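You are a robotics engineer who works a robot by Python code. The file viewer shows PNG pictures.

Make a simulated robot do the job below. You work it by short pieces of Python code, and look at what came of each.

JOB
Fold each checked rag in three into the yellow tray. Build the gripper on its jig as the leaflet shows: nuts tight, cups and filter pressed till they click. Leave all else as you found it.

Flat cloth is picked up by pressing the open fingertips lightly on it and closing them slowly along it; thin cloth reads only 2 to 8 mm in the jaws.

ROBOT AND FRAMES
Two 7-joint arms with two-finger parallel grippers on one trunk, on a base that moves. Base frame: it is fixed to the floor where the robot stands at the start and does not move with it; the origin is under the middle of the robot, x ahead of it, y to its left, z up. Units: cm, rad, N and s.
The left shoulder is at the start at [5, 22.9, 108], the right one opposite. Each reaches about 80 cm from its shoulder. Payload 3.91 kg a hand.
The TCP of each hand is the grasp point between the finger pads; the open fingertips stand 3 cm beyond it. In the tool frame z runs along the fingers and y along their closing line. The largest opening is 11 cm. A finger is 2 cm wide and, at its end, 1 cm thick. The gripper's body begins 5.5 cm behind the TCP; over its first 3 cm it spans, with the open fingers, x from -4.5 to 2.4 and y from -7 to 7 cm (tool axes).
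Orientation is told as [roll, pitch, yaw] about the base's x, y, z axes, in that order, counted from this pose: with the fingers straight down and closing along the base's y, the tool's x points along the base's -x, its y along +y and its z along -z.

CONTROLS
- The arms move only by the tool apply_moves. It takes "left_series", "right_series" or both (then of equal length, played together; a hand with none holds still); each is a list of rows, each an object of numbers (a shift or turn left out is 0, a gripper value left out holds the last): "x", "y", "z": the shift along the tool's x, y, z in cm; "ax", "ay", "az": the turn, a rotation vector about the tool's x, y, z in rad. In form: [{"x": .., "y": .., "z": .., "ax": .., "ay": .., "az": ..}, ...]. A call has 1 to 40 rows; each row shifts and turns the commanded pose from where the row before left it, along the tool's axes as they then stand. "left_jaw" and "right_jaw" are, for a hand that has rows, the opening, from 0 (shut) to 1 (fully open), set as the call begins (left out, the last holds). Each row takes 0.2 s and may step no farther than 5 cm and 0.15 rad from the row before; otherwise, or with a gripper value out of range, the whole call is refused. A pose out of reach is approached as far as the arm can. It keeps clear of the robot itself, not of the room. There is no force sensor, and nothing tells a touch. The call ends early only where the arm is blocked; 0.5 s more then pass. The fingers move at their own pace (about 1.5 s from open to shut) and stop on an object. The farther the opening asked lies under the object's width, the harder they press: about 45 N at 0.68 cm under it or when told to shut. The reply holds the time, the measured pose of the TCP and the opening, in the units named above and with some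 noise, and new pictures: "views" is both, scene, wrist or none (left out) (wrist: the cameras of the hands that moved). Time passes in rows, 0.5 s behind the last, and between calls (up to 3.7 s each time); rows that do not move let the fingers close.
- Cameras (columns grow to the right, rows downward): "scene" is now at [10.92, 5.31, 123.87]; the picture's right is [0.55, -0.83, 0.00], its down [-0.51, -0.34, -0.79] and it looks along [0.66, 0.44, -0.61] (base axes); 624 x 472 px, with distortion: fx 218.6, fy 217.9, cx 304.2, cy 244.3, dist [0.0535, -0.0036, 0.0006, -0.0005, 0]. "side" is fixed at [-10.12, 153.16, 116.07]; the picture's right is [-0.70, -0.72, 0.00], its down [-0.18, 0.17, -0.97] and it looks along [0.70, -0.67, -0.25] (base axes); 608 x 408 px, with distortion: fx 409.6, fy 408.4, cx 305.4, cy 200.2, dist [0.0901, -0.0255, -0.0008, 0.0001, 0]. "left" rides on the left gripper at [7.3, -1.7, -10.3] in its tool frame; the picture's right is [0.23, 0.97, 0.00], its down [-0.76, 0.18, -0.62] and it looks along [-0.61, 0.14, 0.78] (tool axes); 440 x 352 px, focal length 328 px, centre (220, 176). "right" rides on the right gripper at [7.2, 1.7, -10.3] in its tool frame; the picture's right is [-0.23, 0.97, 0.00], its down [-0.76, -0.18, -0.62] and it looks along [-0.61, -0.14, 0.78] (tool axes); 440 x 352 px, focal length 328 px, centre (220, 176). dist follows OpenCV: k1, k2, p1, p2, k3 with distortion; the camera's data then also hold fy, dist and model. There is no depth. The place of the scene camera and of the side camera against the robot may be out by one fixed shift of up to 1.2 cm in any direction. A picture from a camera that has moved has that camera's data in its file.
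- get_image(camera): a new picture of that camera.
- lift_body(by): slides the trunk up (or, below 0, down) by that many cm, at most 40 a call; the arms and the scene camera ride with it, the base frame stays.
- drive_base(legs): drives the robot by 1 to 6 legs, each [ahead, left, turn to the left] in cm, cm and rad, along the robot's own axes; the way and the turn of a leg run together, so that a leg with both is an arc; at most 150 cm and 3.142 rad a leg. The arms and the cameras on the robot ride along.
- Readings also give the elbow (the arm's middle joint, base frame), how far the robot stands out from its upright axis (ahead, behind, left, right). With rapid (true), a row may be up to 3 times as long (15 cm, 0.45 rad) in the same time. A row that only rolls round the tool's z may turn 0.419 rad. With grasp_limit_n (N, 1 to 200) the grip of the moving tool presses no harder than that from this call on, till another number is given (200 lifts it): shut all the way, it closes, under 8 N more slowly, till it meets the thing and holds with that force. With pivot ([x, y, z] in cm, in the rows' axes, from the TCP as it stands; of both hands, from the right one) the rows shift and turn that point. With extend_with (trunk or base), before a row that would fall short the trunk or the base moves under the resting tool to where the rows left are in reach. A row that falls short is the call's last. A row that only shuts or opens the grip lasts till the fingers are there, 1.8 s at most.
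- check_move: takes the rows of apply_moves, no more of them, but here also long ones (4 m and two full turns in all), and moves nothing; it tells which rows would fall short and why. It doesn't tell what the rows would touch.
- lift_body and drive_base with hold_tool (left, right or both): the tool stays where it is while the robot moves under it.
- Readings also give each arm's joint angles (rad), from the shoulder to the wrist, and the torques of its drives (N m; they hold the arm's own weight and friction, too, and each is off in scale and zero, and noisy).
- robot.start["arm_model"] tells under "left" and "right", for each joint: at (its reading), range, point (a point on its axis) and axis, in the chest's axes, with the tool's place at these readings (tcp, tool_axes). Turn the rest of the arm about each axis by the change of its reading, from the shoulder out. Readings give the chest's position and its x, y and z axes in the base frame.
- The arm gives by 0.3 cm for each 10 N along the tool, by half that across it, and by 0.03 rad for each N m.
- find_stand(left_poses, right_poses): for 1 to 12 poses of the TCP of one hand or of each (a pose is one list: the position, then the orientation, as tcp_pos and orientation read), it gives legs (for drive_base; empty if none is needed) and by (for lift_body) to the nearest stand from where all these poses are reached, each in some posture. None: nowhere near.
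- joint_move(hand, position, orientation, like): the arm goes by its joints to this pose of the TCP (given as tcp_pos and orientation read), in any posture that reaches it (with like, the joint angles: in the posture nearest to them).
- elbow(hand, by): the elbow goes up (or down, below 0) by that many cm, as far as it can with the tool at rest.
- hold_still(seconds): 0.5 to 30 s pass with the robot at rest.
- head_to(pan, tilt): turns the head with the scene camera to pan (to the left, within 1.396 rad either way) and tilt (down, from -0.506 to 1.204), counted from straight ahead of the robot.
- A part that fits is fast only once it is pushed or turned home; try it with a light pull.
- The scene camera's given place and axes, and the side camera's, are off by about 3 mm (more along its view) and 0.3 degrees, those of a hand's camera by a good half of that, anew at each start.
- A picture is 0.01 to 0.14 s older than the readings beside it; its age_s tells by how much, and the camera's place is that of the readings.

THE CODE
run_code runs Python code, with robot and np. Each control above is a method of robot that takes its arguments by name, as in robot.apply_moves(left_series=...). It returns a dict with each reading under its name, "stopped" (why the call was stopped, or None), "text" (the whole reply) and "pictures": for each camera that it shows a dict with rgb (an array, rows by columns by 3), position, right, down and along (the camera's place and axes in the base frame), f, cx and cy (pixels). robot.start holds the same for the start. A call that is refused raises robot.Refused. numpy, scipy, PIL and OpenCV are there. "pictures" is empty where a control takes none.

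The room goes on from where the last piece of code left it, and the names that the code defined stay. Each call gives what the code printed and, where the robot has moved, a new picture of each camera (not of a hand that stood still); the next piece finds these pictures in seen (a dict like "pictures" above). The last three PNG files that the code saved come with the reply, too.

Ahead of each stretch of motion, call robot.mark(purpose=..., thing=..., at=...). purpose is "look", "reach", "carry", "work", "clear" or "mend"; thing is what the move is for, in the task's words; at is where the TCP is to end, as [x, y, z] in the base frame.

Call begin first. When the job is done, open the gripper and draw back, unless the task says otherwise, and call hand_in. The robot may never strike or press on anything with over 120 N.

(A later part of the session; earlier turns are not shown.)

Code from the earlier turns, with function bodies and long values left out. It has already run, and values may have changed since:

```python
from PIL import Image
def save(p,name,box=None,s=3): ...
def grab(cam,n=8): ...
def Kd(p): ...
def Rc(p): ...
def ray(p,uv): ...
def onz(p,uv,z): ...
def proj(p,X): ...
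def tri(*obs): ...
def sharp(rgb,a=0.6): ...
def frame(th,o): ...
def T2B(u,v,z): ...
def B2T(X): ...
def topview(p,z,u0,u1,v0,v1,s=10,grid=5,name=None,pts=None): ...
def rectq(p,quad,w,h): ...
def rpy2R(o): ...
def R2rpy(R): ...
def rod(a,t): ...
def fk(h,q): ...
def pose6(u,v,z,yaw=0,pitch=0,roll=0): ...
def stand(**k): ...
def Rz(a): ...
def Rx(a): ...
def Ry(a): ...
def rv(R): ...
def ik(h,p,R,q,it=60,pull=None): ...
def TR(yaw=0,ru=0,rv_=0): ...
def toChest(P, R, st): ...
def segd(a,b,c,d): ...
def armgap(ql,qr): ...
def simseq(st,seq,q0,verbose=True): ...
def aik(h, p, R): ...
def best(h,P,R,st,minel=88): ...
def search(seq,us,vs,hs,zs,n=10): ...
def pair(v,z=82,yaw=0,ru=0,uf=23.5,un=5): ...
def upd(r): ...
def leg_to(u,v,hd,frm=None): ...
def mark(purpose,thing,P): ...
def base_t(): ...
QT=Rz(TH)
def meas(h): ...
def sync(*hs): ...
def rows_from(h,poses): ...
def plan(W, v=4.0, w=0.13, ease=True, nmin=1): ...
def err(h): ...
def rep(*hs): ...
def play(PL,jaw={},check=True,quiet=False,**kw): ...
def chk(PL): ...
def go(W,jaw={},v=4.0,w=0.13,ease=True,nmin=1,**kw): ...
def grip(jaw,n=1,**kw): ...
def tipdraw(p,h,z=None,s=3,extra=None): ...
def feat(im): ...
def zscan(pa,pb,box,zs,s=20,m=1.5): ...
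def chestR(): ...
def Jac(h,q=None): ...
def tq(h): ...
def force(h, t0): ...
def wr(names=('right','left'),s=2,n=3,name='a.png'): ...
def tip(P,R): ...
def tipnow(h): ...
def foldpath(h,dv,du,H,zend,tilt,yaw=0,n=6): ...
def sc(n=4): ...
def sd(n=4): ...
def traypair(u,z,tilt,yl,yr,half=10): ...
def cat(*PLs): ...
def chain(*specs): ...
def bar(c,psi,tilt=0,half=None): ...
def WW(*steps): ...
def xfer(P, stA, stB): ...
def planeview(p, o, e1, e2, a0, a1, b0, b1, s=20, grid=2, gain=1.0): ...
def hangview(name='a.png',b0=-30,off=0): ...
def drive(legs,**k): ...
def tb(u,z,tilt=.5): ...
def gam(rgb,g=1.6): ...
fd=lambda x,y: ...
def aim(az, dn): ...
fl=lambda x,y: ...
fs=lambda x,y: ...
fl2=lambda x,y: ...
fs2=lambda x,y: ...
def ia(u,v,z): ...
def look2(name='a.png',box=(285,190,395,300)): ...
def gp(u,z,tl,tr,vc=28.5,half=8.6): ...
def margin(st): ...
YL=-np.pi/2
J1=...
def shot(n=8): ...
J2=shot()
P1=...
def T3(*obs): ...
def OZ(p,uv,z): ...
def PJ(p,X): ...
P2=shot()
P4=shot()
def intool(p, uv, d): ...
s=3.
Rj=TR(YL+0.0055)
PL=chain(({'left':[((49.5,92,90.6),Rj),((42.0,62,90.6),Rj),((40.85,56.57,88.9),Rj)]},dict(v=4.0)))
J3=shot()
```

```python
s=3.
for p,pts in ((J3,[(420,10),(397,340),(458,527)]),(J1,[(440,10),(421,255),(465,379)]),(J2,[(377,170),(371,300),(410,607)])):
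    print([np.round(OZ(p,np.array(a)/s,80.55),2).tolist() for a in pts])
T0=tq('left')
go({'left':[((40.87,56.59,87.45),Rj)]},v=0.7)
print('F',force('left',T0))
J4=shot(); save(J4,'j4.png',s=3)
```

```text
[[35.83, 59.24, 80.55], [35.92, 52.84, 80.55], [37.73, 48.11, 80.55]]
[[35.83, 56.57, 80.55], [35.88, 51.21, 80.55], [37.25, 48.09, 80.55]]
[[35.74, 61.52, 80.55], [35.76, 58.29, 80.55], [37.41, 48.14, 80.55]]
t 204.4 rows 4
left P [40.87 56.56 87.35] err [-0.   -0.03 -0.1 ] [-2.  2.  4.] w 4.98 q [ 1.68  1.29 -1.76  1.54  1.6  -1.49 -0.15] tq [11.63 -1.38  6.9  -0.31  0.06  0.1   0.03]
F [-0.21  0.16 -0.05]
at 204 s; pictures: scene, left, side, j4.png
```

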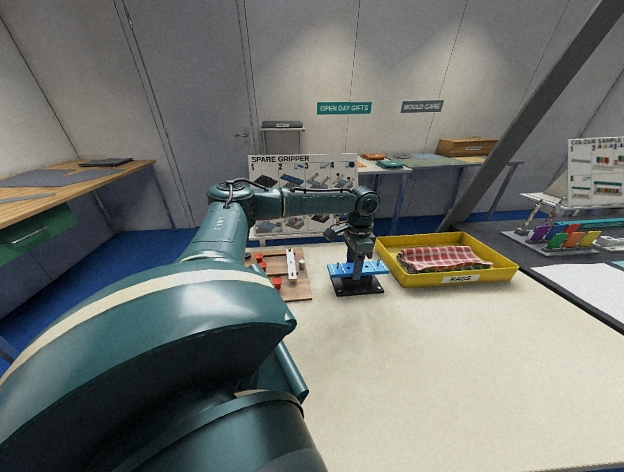

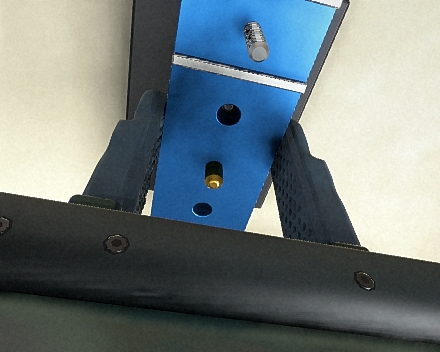

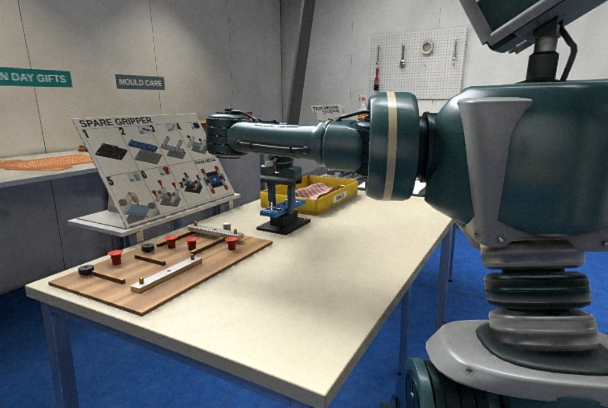

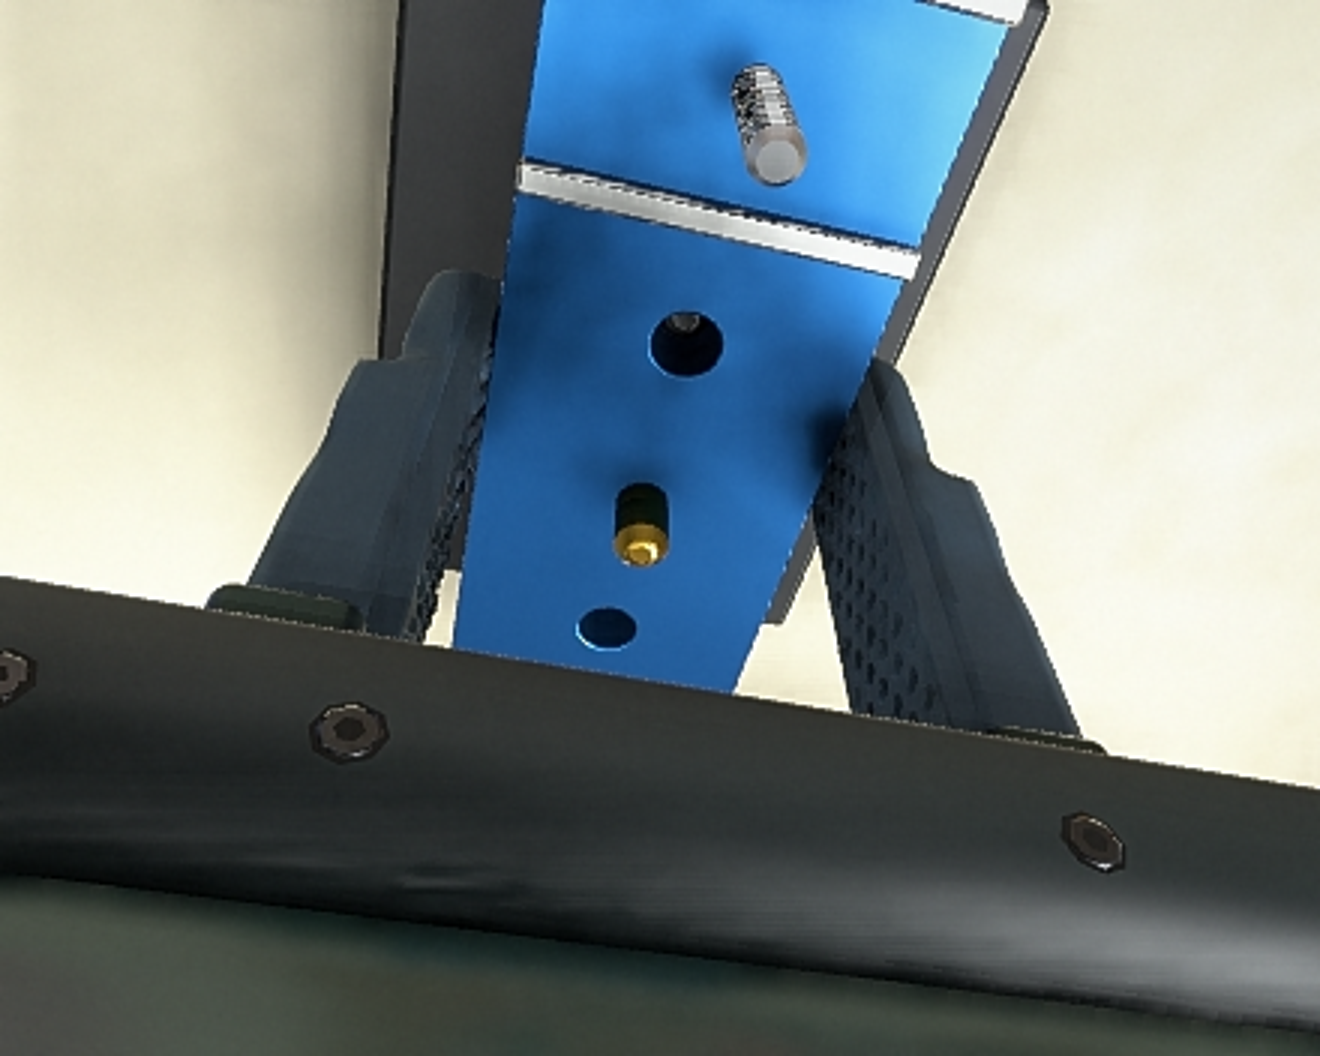

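```python
print(OZ(J4,np.array((684,319))/3,85.1),OZ(J4,np.array((686.5,343.5))/3,J4['tcp'][0][2]-1.48))
go({'left':[((40.87,56.59,86.25),Rj)]},v=0.6)
print('F',force('left',T0))
J5=shot(); save(J5,'j5.png',s=3)
```

```text
[40.86 57.7  85.1 ] [40.87 57.73 85.87]
t 205.4 rows 4
left P [40.91 56.55 86.37] err [ 0.04 -0.04  0.12] [-4.  2.  3.] w 4.98 q [ 1.65  1.29 -1.76  1.54  1.6  -1.46 -0.15] tq [10.07 -1.12  6.18 -0.37  0.16  0.07 -0.02]
F [-0.05 -0.13  3.03]
at 205 s; pictures: scene, left, side, j5.png
```

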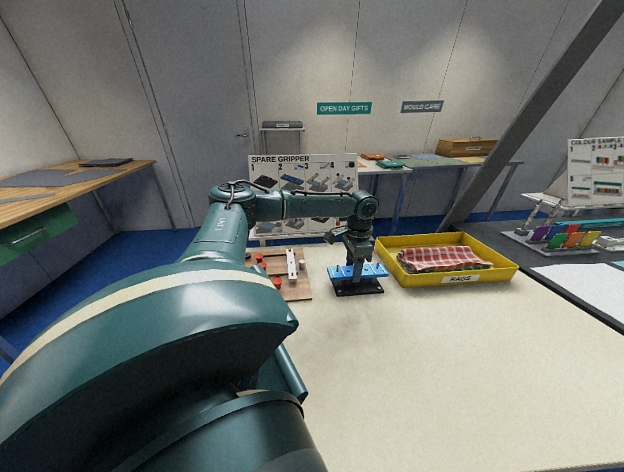

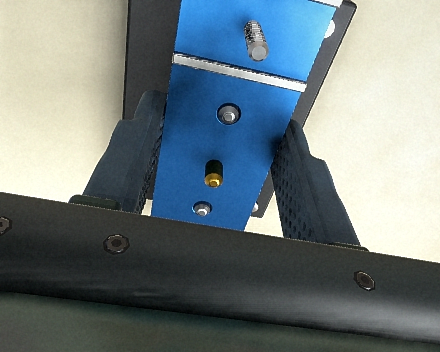

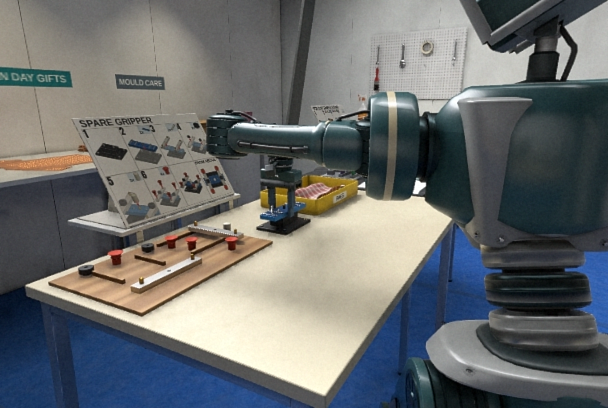

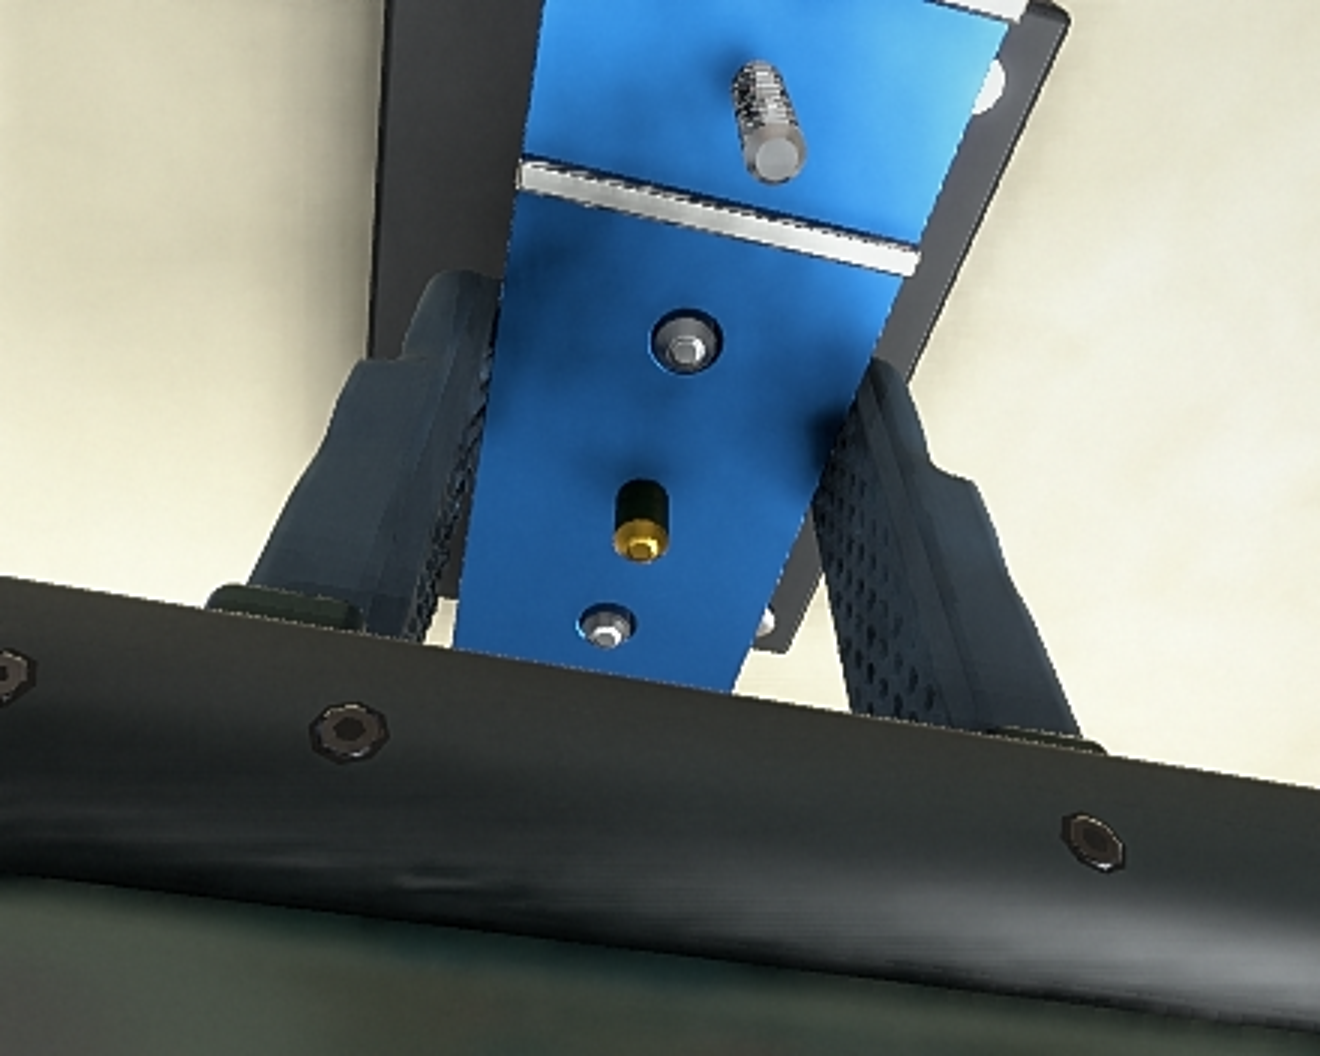

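```python
mark('clear','blue plate',(43,57.5,92.6))
grip({'left':6.2})
J6=shot(4)
R0y=TR(0.0055)
PL=chain(({'left':[((40.9,56.6,90.3),Rj),((41.3,56.8,91.9),TR(YL+0.3)),((43,57.5,92.6),R0y)]},dict(v=3.0,w=0.14)))
chk(PL); play(PL)
K1=shot(); save(K1,'k1.png',s=3)
```

```text
t 206.0 rows 1
left P [40.89 56.55 86.16] err [ 0.02 -0.04 -0.09] [-4.  3.  3.] w 6.17 q [ 1.65  1.29 -1.76  1.54  1.6  -1.45 -0.15] tq [10.42 -0.85  5.87  0.17 -0.01 -0.01  0.06]
15 rows: every row is in reach
t 209.3 rows 15
left P [42.95 57.48 92.56] err [-0.05 -0.02 -0.04] [-2. -0.  1.] w 6.17 q [ 1.79  1.3  -1.74  1.48  1.62 -1.62  1.34] tq [10.18 -2.25  6.18 -0.27 -0.02  0.03  0.06]
at 209 s; pictures: scene, left, side, k1.png
```

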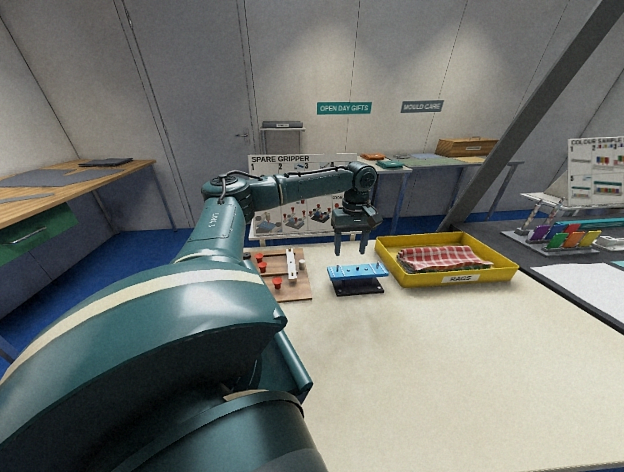

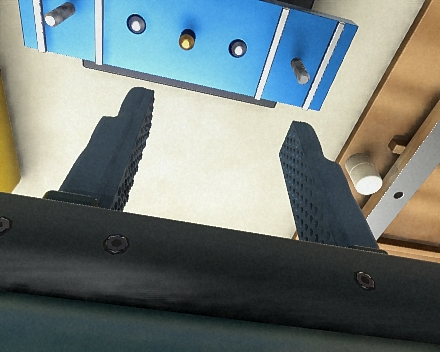

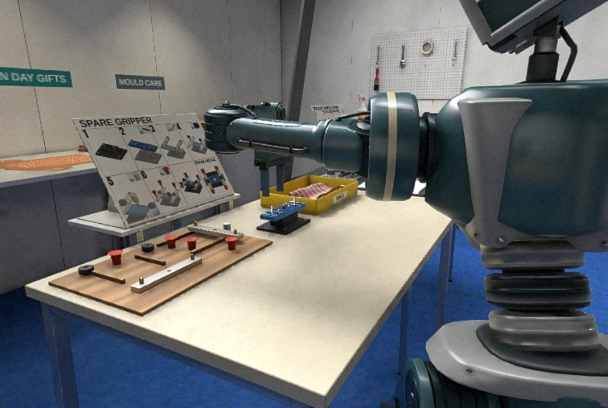

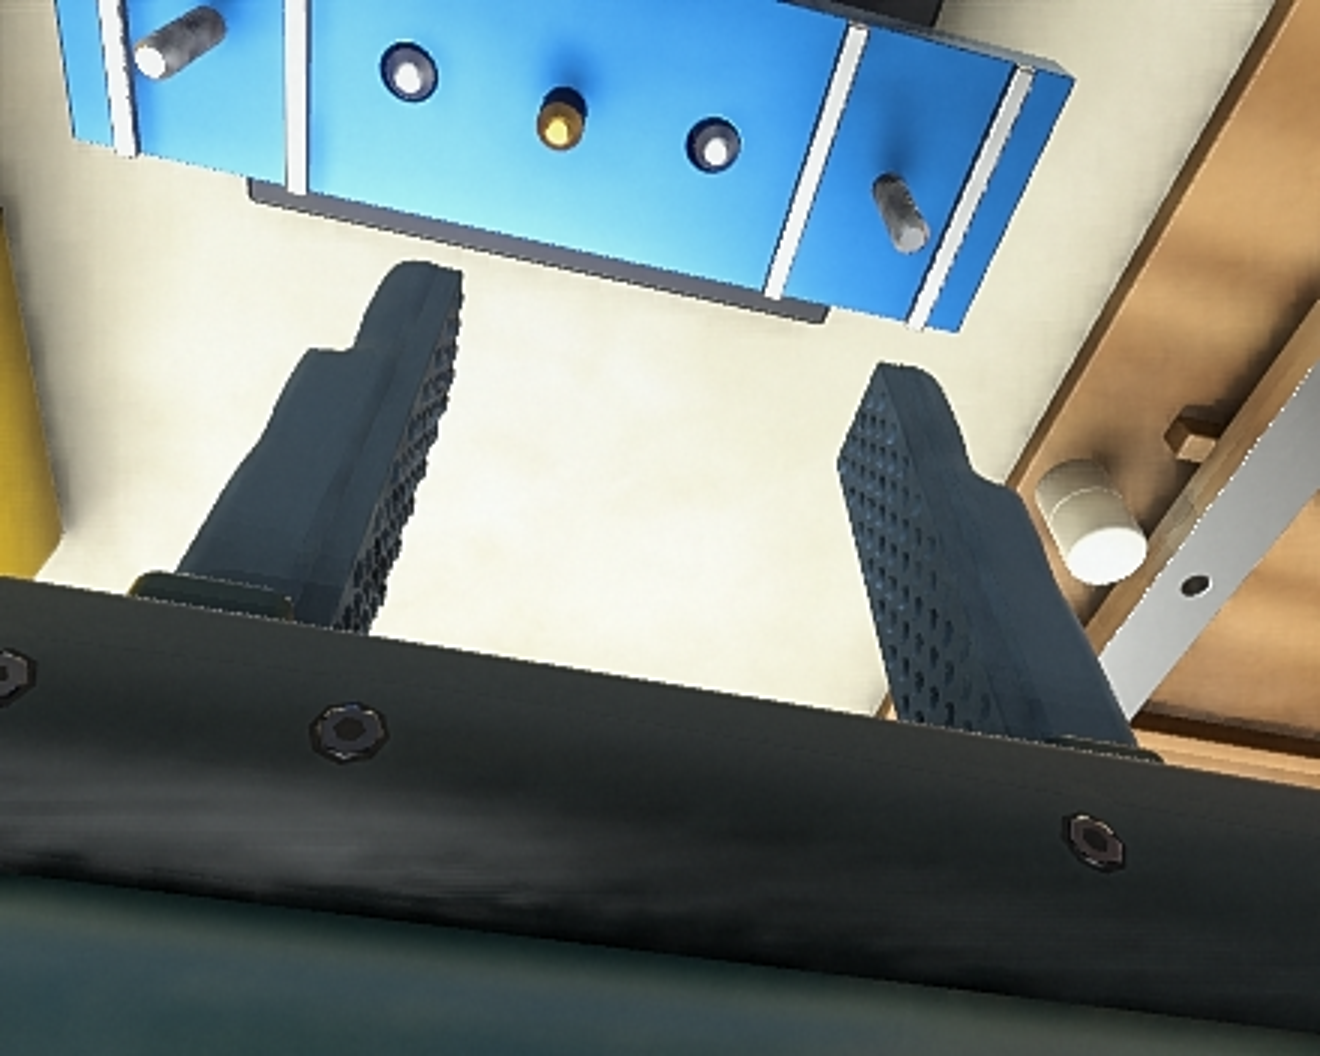

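```python
s=3.
for z in (84.8,85.0,85.2):
    print(z,{nm:np.round(OZ(K1,np.array(a)/s,z)[:2],2).tolist() for nm,a in [('hB',(409,71)),('hA',(713.5,144.5)),('c1',(75,138)),('c2',(958,332)),('c3',(1076,79)),('sB',(207,24)),('sA',(889,190))]})
for z in (87.2,87.4,87.6):
    print(z,{nm:np.round(OZ(K1,np.array(a)/s,z)[:2],2).tolist() for nm,a in [('sB',(150,63)),('sA',(910,239))]}, OZ(J6,np.array((774,158))/s,z)[:2])
for z in (85.8,86,86.2):
    print(z,OZ(K1,np.array((559,131))/s,z))
save(J6,'j6.png',s=3)
for z in (82.0,82.2): print('bar2 hole',OZ(K1,np.array((1196,586))/s,z),OZ(K1,np.array((1100,657))/s,z),OZ(K1,np.array((1317,367))/s,z),OZ(K1,np.array((1130,718))/s,z),OZ(K1,np.array((1317,483))/s,z))
print('filter',OZ(K1,np.array((1106,556))/s,83.3))
```

```text
84.8 {'hB': [40.93, 52.49], 'hA': [40.9, 57.9], 'c1': [43.46, 46.77], 'c2': [43.31, 63.7], 'c3': [38.37, 63.67], 'sB': [40.98, 49.15], 'sA': [40.93, 61.26]}
85.0 {'hB': [40.88, 52.52], 'hA': [40.84, 57.87], 'c1': [43.37, 46.87], 'c2': [43.23, 63.61], 'c3': [38.34, 63.58], 'sB': [40.93, 49.22], 'sA': [40.87, 61.2]}
85.2 {'hB': [40.82, 52.56], 'hA': [40.78, 57.85], 'c1': [43.29, 46.97], 'c2': [43.14, 63.52], 'c3': [38.31, 63.5], 'sB': [40.87, 49.29], 'sA': [40.81, 61.14]}
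87.2 {'sB': [41.02, 49.17], 'sA': [40.91, 61.16]} [40.8  61.03]
87.4 {'sB': [40.95, 49.25], 'sA': [40.84, 61.09]} [40.76 61.09]
87.6 {'sB': [40.89, 49.34], 'sA': [40.78, 61.02]} [40.73 61.15]
85.8 [41.   55.19 85.8 ]
86 [40.94 55.2  86.  ]
86.2 [40.88 55.2  86.2 ]
bar2 hole [50.3  74.84 82.  ] [53.55 73.64 82.  ] [43.34 73.69 82.  ] [55.86 75.98 82.  ] [46.34 75.88 82.  ]
bar2 hole [50.16 74.66 82.2 ] [53.38 73.47 82.2 ] [43.26 73.52 82.2 ] [55.66 75.78 82.2 ] [46.23 75.68 82.2 ]
filter [49.01 70.79 83.3 ]
at 209 s; pictures: j6.png
```

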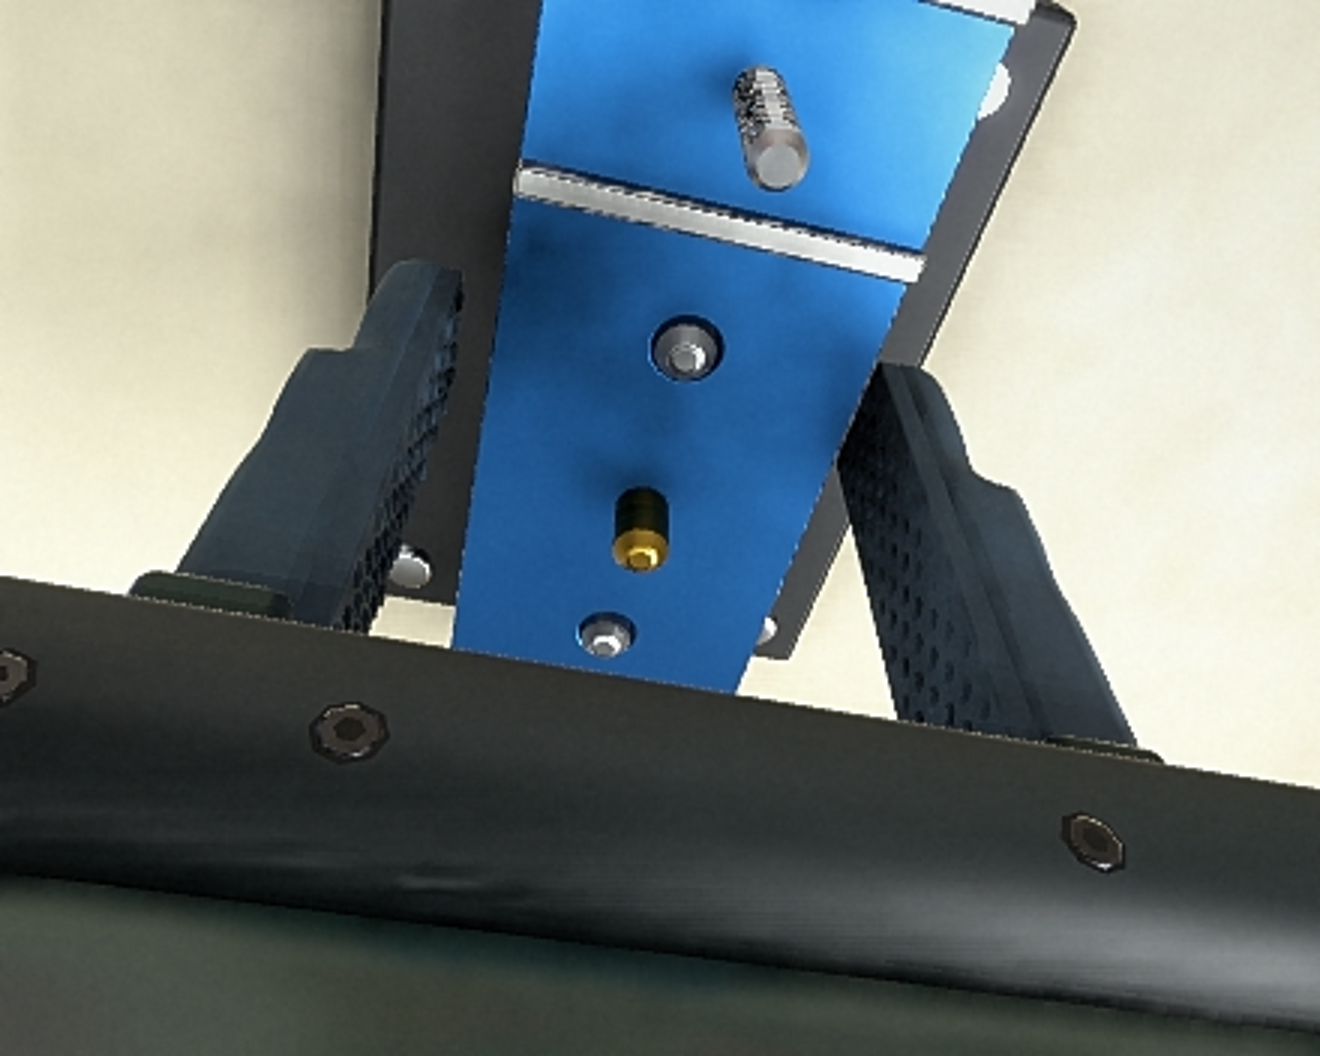

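```python
mark('reach','first bar',(54.0,74.7,84.3))
PL=chain(({'left':[((49,67,91.8),TR(0.003)),((54.0,74.7,88.2),TR(0.0))]},dict(v=3.5,w=0.14)))
chk(PL); play(PL,{'left':4.0})
B1=shot(); save(B1,'b1.png',s=3)
```

```text
8 rows: every row is in reach
t 211.5 rows 8
left P [54.   74.79 88.12] err [ 0.    0.09 -0.08] [-2.  0. -2.] w 3.96 q [ 1.69  1.61 -1.71  1.26  1.57 -1.54  0.82] tq [ 6.12 -1.28  5.82 -0.41  0.12  0.02  0.01]
at 211 s; pictures: scene, left, side, b1.png
```

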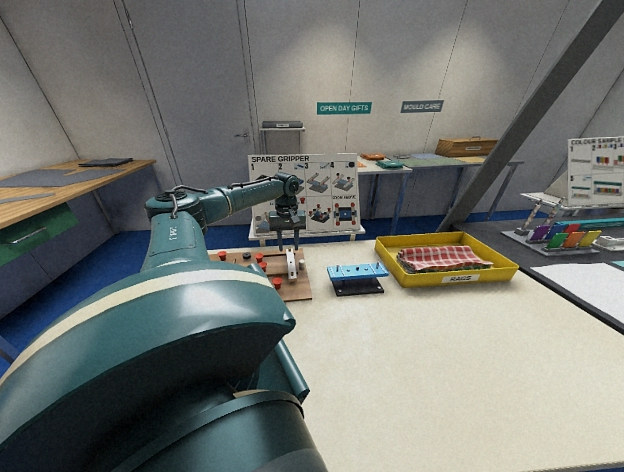

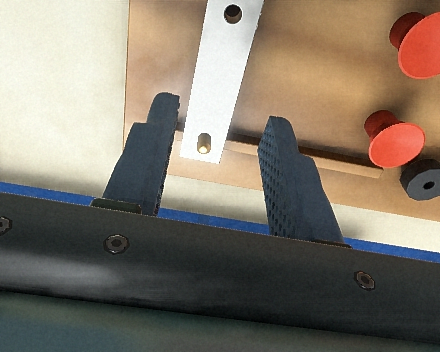

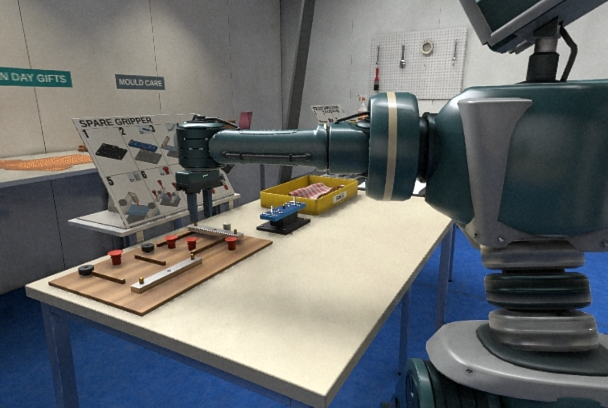

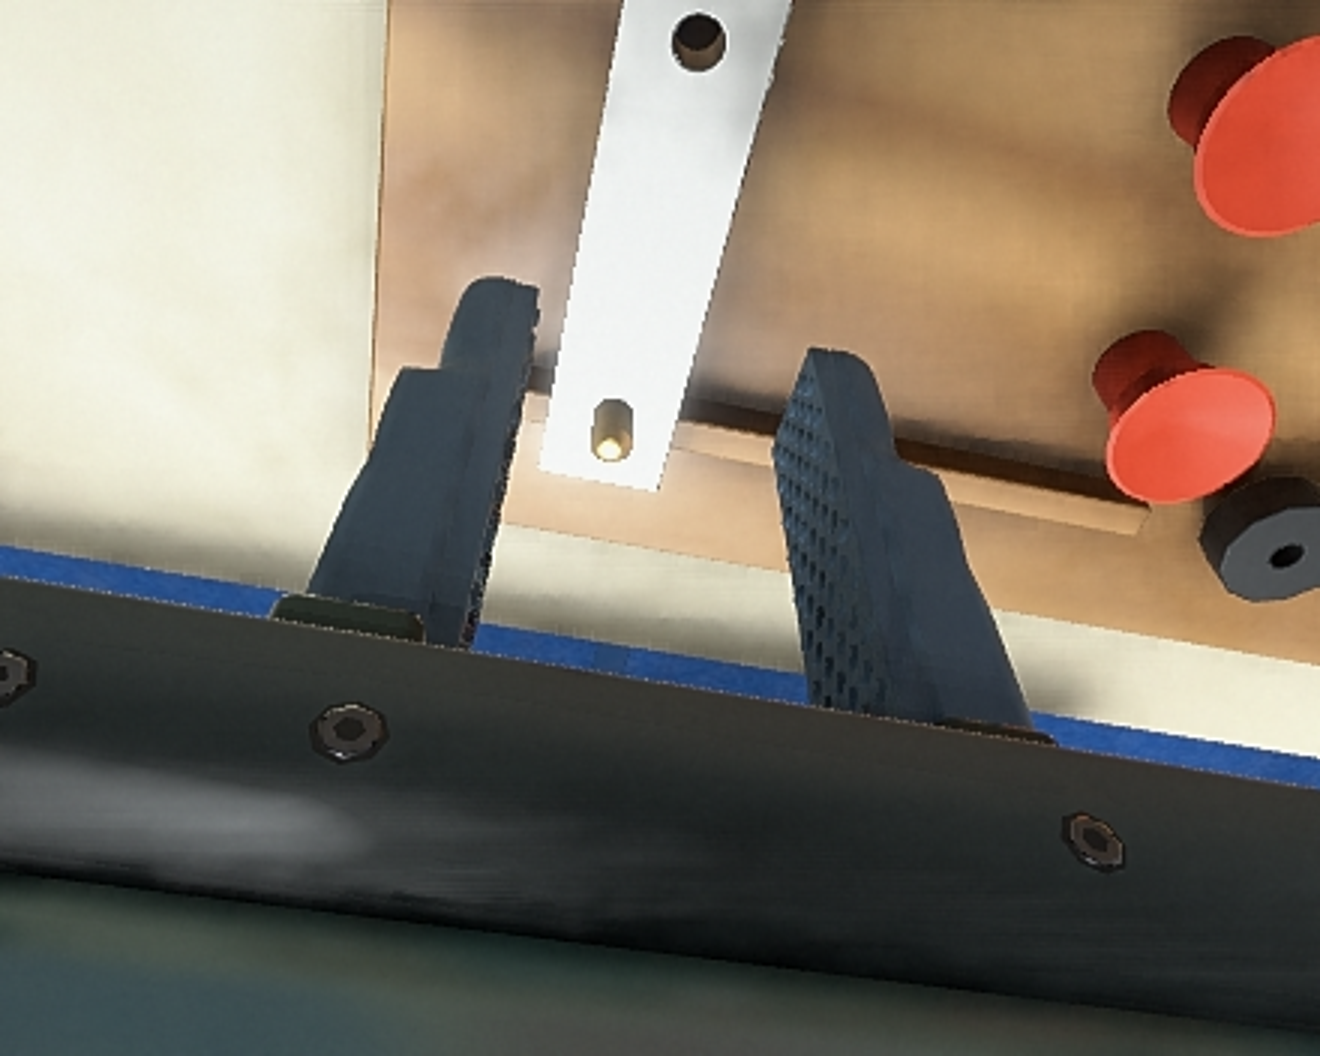

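```python
s=3.
print(T3((K1,np.array((1196,586))/s),(B1,np.array((699,42))/s)))
for z in (82.0,82.2,82.4):
    print(z,{nm:np.round(OZ(B1,np.array(a)/s,z)[:2],2).tolist() for nm,a in [('h',(699,42)),('c1',(539,468)),('c2',(659,490)),('e1',(621,5)),('e2',(792,5)),('nb',(613,414))]})
for z in (83,83.2,83.4): print(OZ(B1,np.array((610,449))/s,z))
Image.fromarray(topview(B1,82.2,46,62,68,92,s=40,grid=2)).save('a.png')
```

```text
(array([49.9 , 74.34, 82.55]), [array([ 0.2, -0.1]), array([-0.2,  0.3])])
82.0 {'h': [50.0, 74.39], 'c1': [58.45, 73.2], 'c2': [58.44, 75.71], 'e1': [49.77, 73.12], 'e2': [49.19, 75.62], 'nb': [56.84, 74.42]}
82.2 {'h': [49.96, 74.37], 'c1': [58.31, 73.2], 'c2': [58.29, 75.68], 'e1': [49.73, 73.12], 'e2': [49.16, 75.59], 'nb': [56.72, 74.4]}
82.4 {'h': [49.92, 74.36], 'c1': [58.16, 73.2], 'c2': [58.15, 75.65], 'e1': [49.69, 73.12], 'e2': [49.13, 75.56], 'nb': [56.59, 74.39]}
[56.99 74.43 83.  ]
[56.86 74.41 83.2 ]
[56.72 74.4  83.4 ]
at 211 s; pictures: a.png
```

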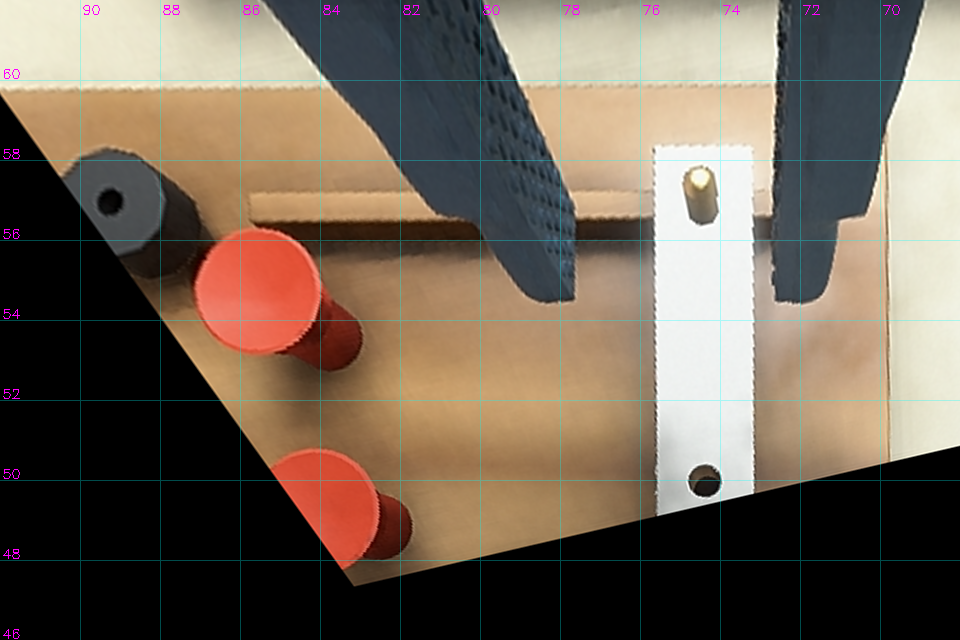

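```python
Rb=TR(0.009)
mark('reach','first bar',(53.7,74.38,84.5))
go({'left':[((53.72,74.36,86.6),Rb),((53.7,74.33,84.55),Rb)]},v=1.8)
B2=shot(4)
grip({'left':1.5},grasp_limit_n=45)
B3=shot(4)
save(B2,'b2.png',s=2);save(B3,'b3.png',s=2)
```

```text
t 212.5 rows 4
left P [53.72 74.38 84.48] err [ 0.02  0.05 -0.07] [-2. -2. -0.] w 3.96 q [ 1.61  1.59 -1.76  1.26  1.62 -1.42  0.84] tq [ 6.63 -0.99  5.56 -0.54  0.12  0.01 -0.03]
t 213.3 rows 1
left P [53.72 74.38 84.48] err [ 0.02  0.05 -0.07] [-2. -2. -2.] w 2.31 q [ 1.61  1.59 -1.76  1.26  1.62 -1.42  0.84] tq [ 6.55 -0.8   5.55 -0.51  0.05 -0.05  0.02]
at 213 s; pictures: scene, left, side, b2.png, b3.png
```

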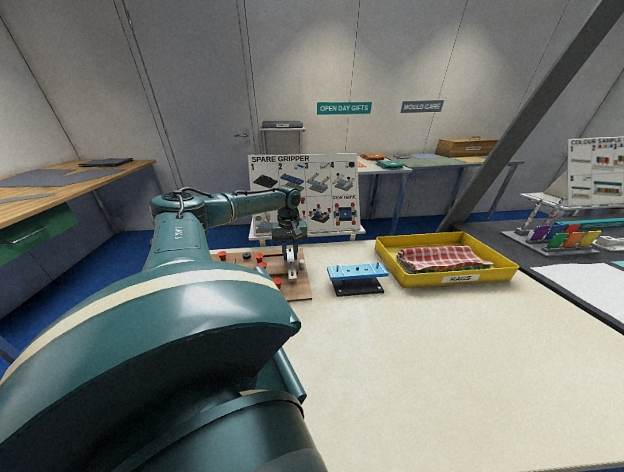

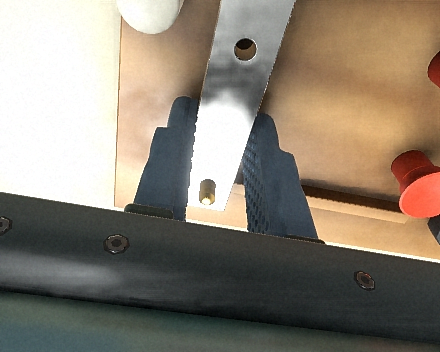

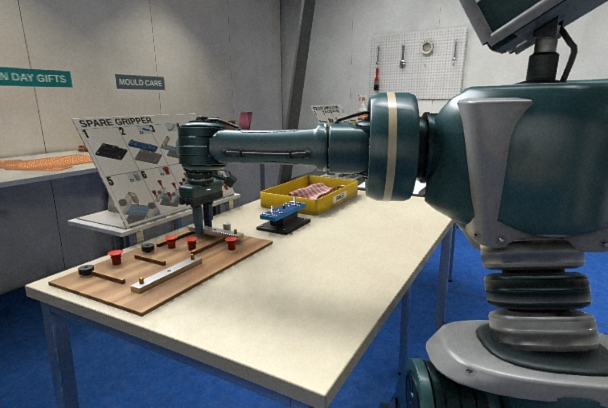

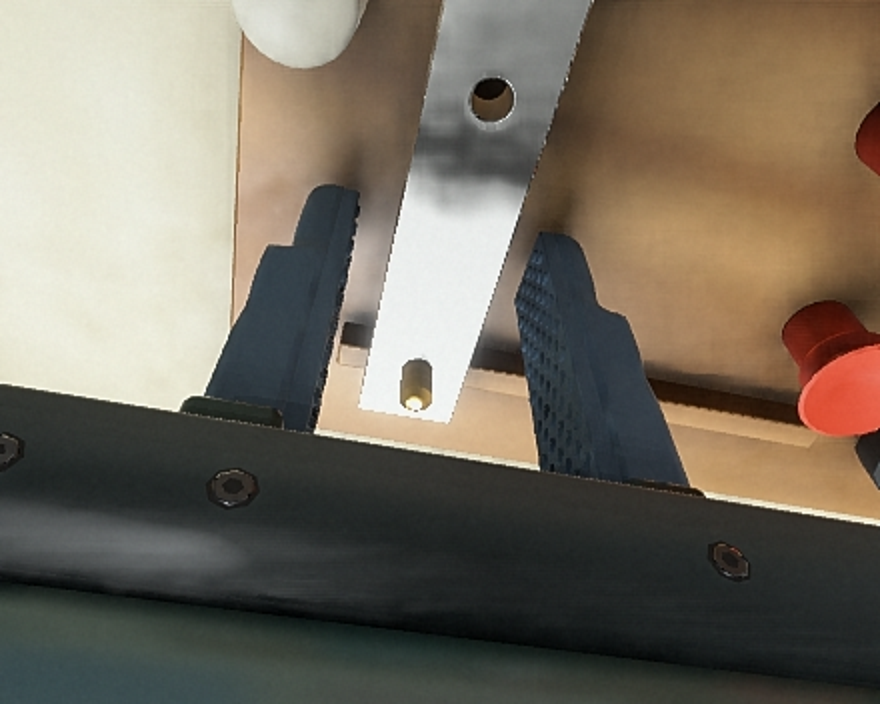

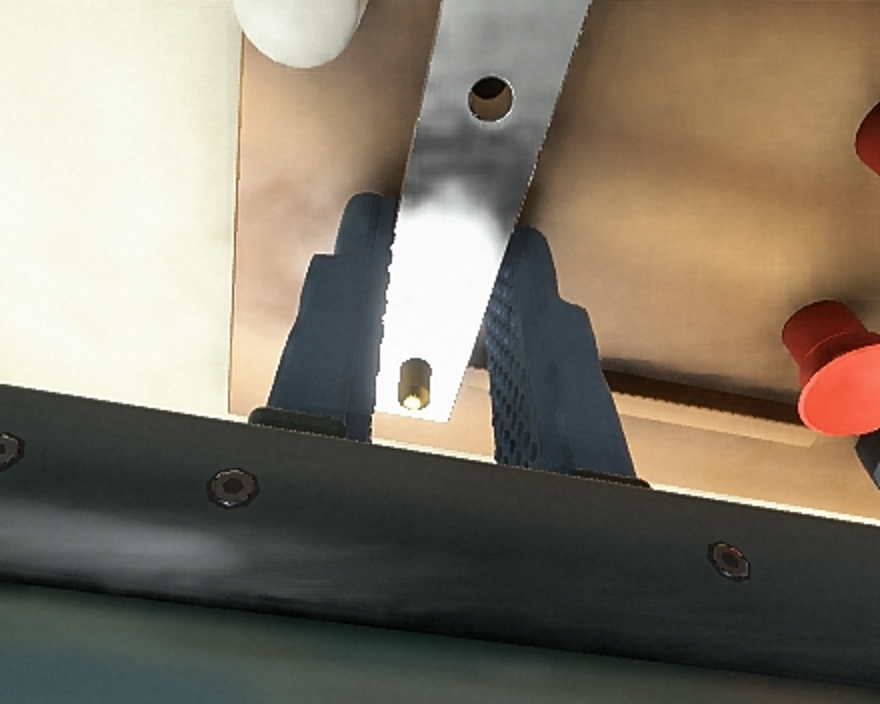

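```python
print(intool(B3,np.array((490.5,99.5))/2,1.9))
mark('carry','first bar',(44.8,49.17,87.9))
PL=chain(({'left':[((53.7,74.33,87.6),Rb),((52.0,70.5,91.2),Rb),((46.0,54,92.0),Rb),((44.83,49.2,91.3),Rb)]},dict(v=3.2)))
chk(PL); play(PL)
K2=shot(); save(K2,'k2.png',s=3)
```

```text
[ 3.75 -0.01  1.9 ]
12 rows: every row is in reach
t 216.1 rows 12
left P [44.87 49.22 91.2 ] err [ 0.04  0.02 -0.1 ] [ 0. -2. -2.] w 2.31 q [ 1.69  1.   -1.7   1.09  1.64 -1.58  1.25] tq [14.06 -1.82  5.8  -0.53  0.1   0.05  0.08]
at 216 s; pictures: scene, left, side, k2.png
```

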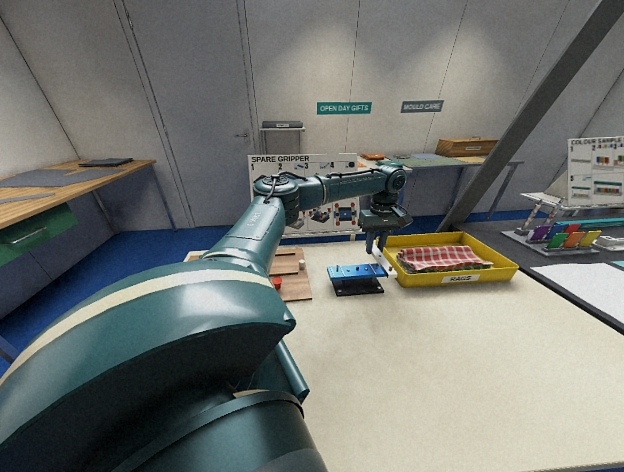

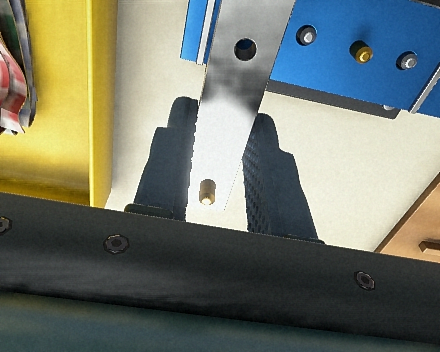

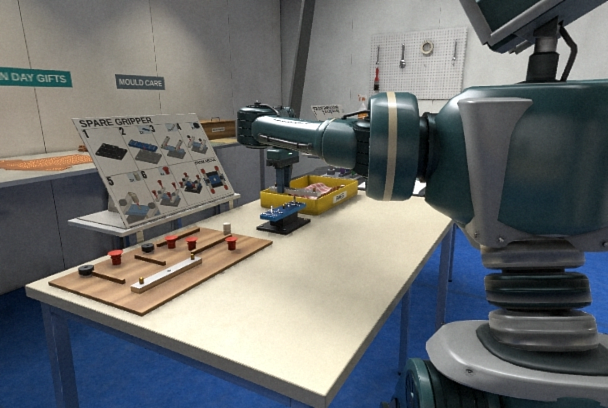

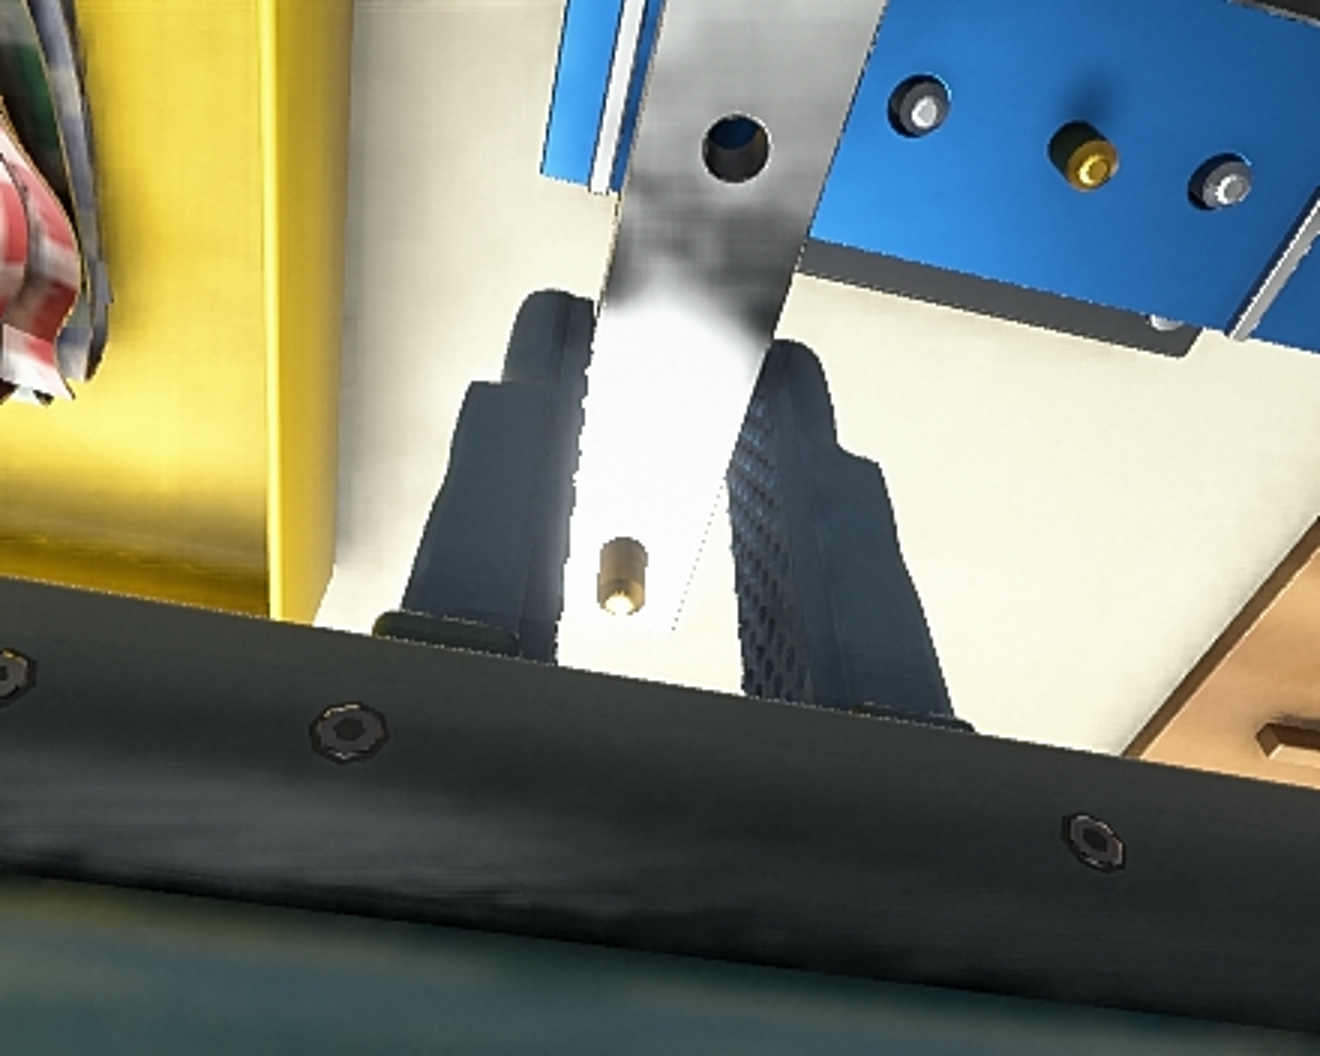

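```python
s=3.
for z in (84.7,84.85,85.0):
    hb=OZ(K2,np.array((919,105))/s,z); ha=OZ(K2,np.array((1220,181))/s,z)
    c=(ha+hb)/2; d=(ha-hb)/np.linalg.norm(ha-hb)
    print(z,hb,ha,np.linalg.norm(ha-hb),'studB',c-6*d,'corner',OZ(K2,np.array((541,174))/s,z),'edge',OZ(K2,np.array((1315,352))/s,z))
print(T3((K1,np.array((409,71))/s),(K2,np.array((919,105))/s)))
print(T3((K1,np.array((713.5,144.5))/s),(K2,np.array((1220,181))/s)))
print(T3((K1,np.array((75,138))/s),(K2,np.array((541,174))/s)))
print(T3((K1,np.array((559,131))/s),(K2,np.array((1096,168))/s)))
print('hole',OZ(K2,np.array((736,148.5))/s,K2['tcp'][0][2]-1.9))
```

```text
84.7 [41.05 52.54 84.7 ] [41.   58.02 84.7 ] 5.476524992330977 studB [41.08 49.28 84.7 ] corner [43.6  46.74 84.7 ] edge [43.48 61.68 84.7 ]
84.85 [41.02 52.5  84.85] [40.97 57.92 84.85] 5.42765653612338 studB [41.05 49.21 84.85] corner [43.54 46.74 84.85] edge [43.42 61.55 84.85]
85.0 [40.99 52.45 85.  ] [40.94 57.83 85.  ] 5.378788079915776 studB [41.02 49.14 85.  ] corner [43.49 46.75 85.  ] edge [43.37 61.42 85.  ]
(array([40.98, 52.5 , 84.81]), [array([0., 1.]), array([ 0.2, -1.1])])
(array([40.92, 57.9 , 84.87]), [array([-0.1,  0.9]), array([ 0.2, -0.9])])
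(array([43.54, 46.73, 84.73]), [array([0.1, 0.9]), array([ 0. , -0.9])])
(array([40.98, 55.2 , 85.98]), [array([-0. ,  0.7]), array([ 0.2, -0.7])])
hole [41.08 49.17 89.3 ]
at 216 s; pictures: none, as the robot has not moved
```

```python
T0=tq('left')
go({'left':[((44.80,49.24,90.8),Rb),((44.80,49.24,89.7),Rb)]},v=0.7)
print('F',force('left',T0)); K3=shot(4); save(K3,'k3.png',s=2)
if err('left')[0][2]<0.05:
    go({'left':[((44.80,49.24,87.85),Rb)]},v=0.7)
    print('F',force('left',T0)); K4=shot(); save(K4,'k4.png',s=3)
```

```text
t 217.4 rows 5
left P [44.83 49.3  89.6 ] err [ 0.03  0.06 -0.1 ] [-2. -2. -2.] w 2.31 q [ 1.69  1.01 -1.75  1.1   1.66 -1.52  1.26] tq [14.49 -1.07  5.74 -0.37  0.05  0.01  0.05]
F [-0.25 -0.95 -0.97]
t 218.8 rows 5
left P [44.84 49.31 87.87] err [0.04 0.07 0.02] [-2. -2. -2.] w 2.31 q [ 1.65  1.01 -1.75  1.1   1.66 -1.49  1.26] tq [13.7  -1.67  5.77 -0.74  0.22 -0.01  0.04]
F [ 0.17 -0.34  0.39]
at 219 s; pictures: scene, left, side, k3.png, k4.png
```

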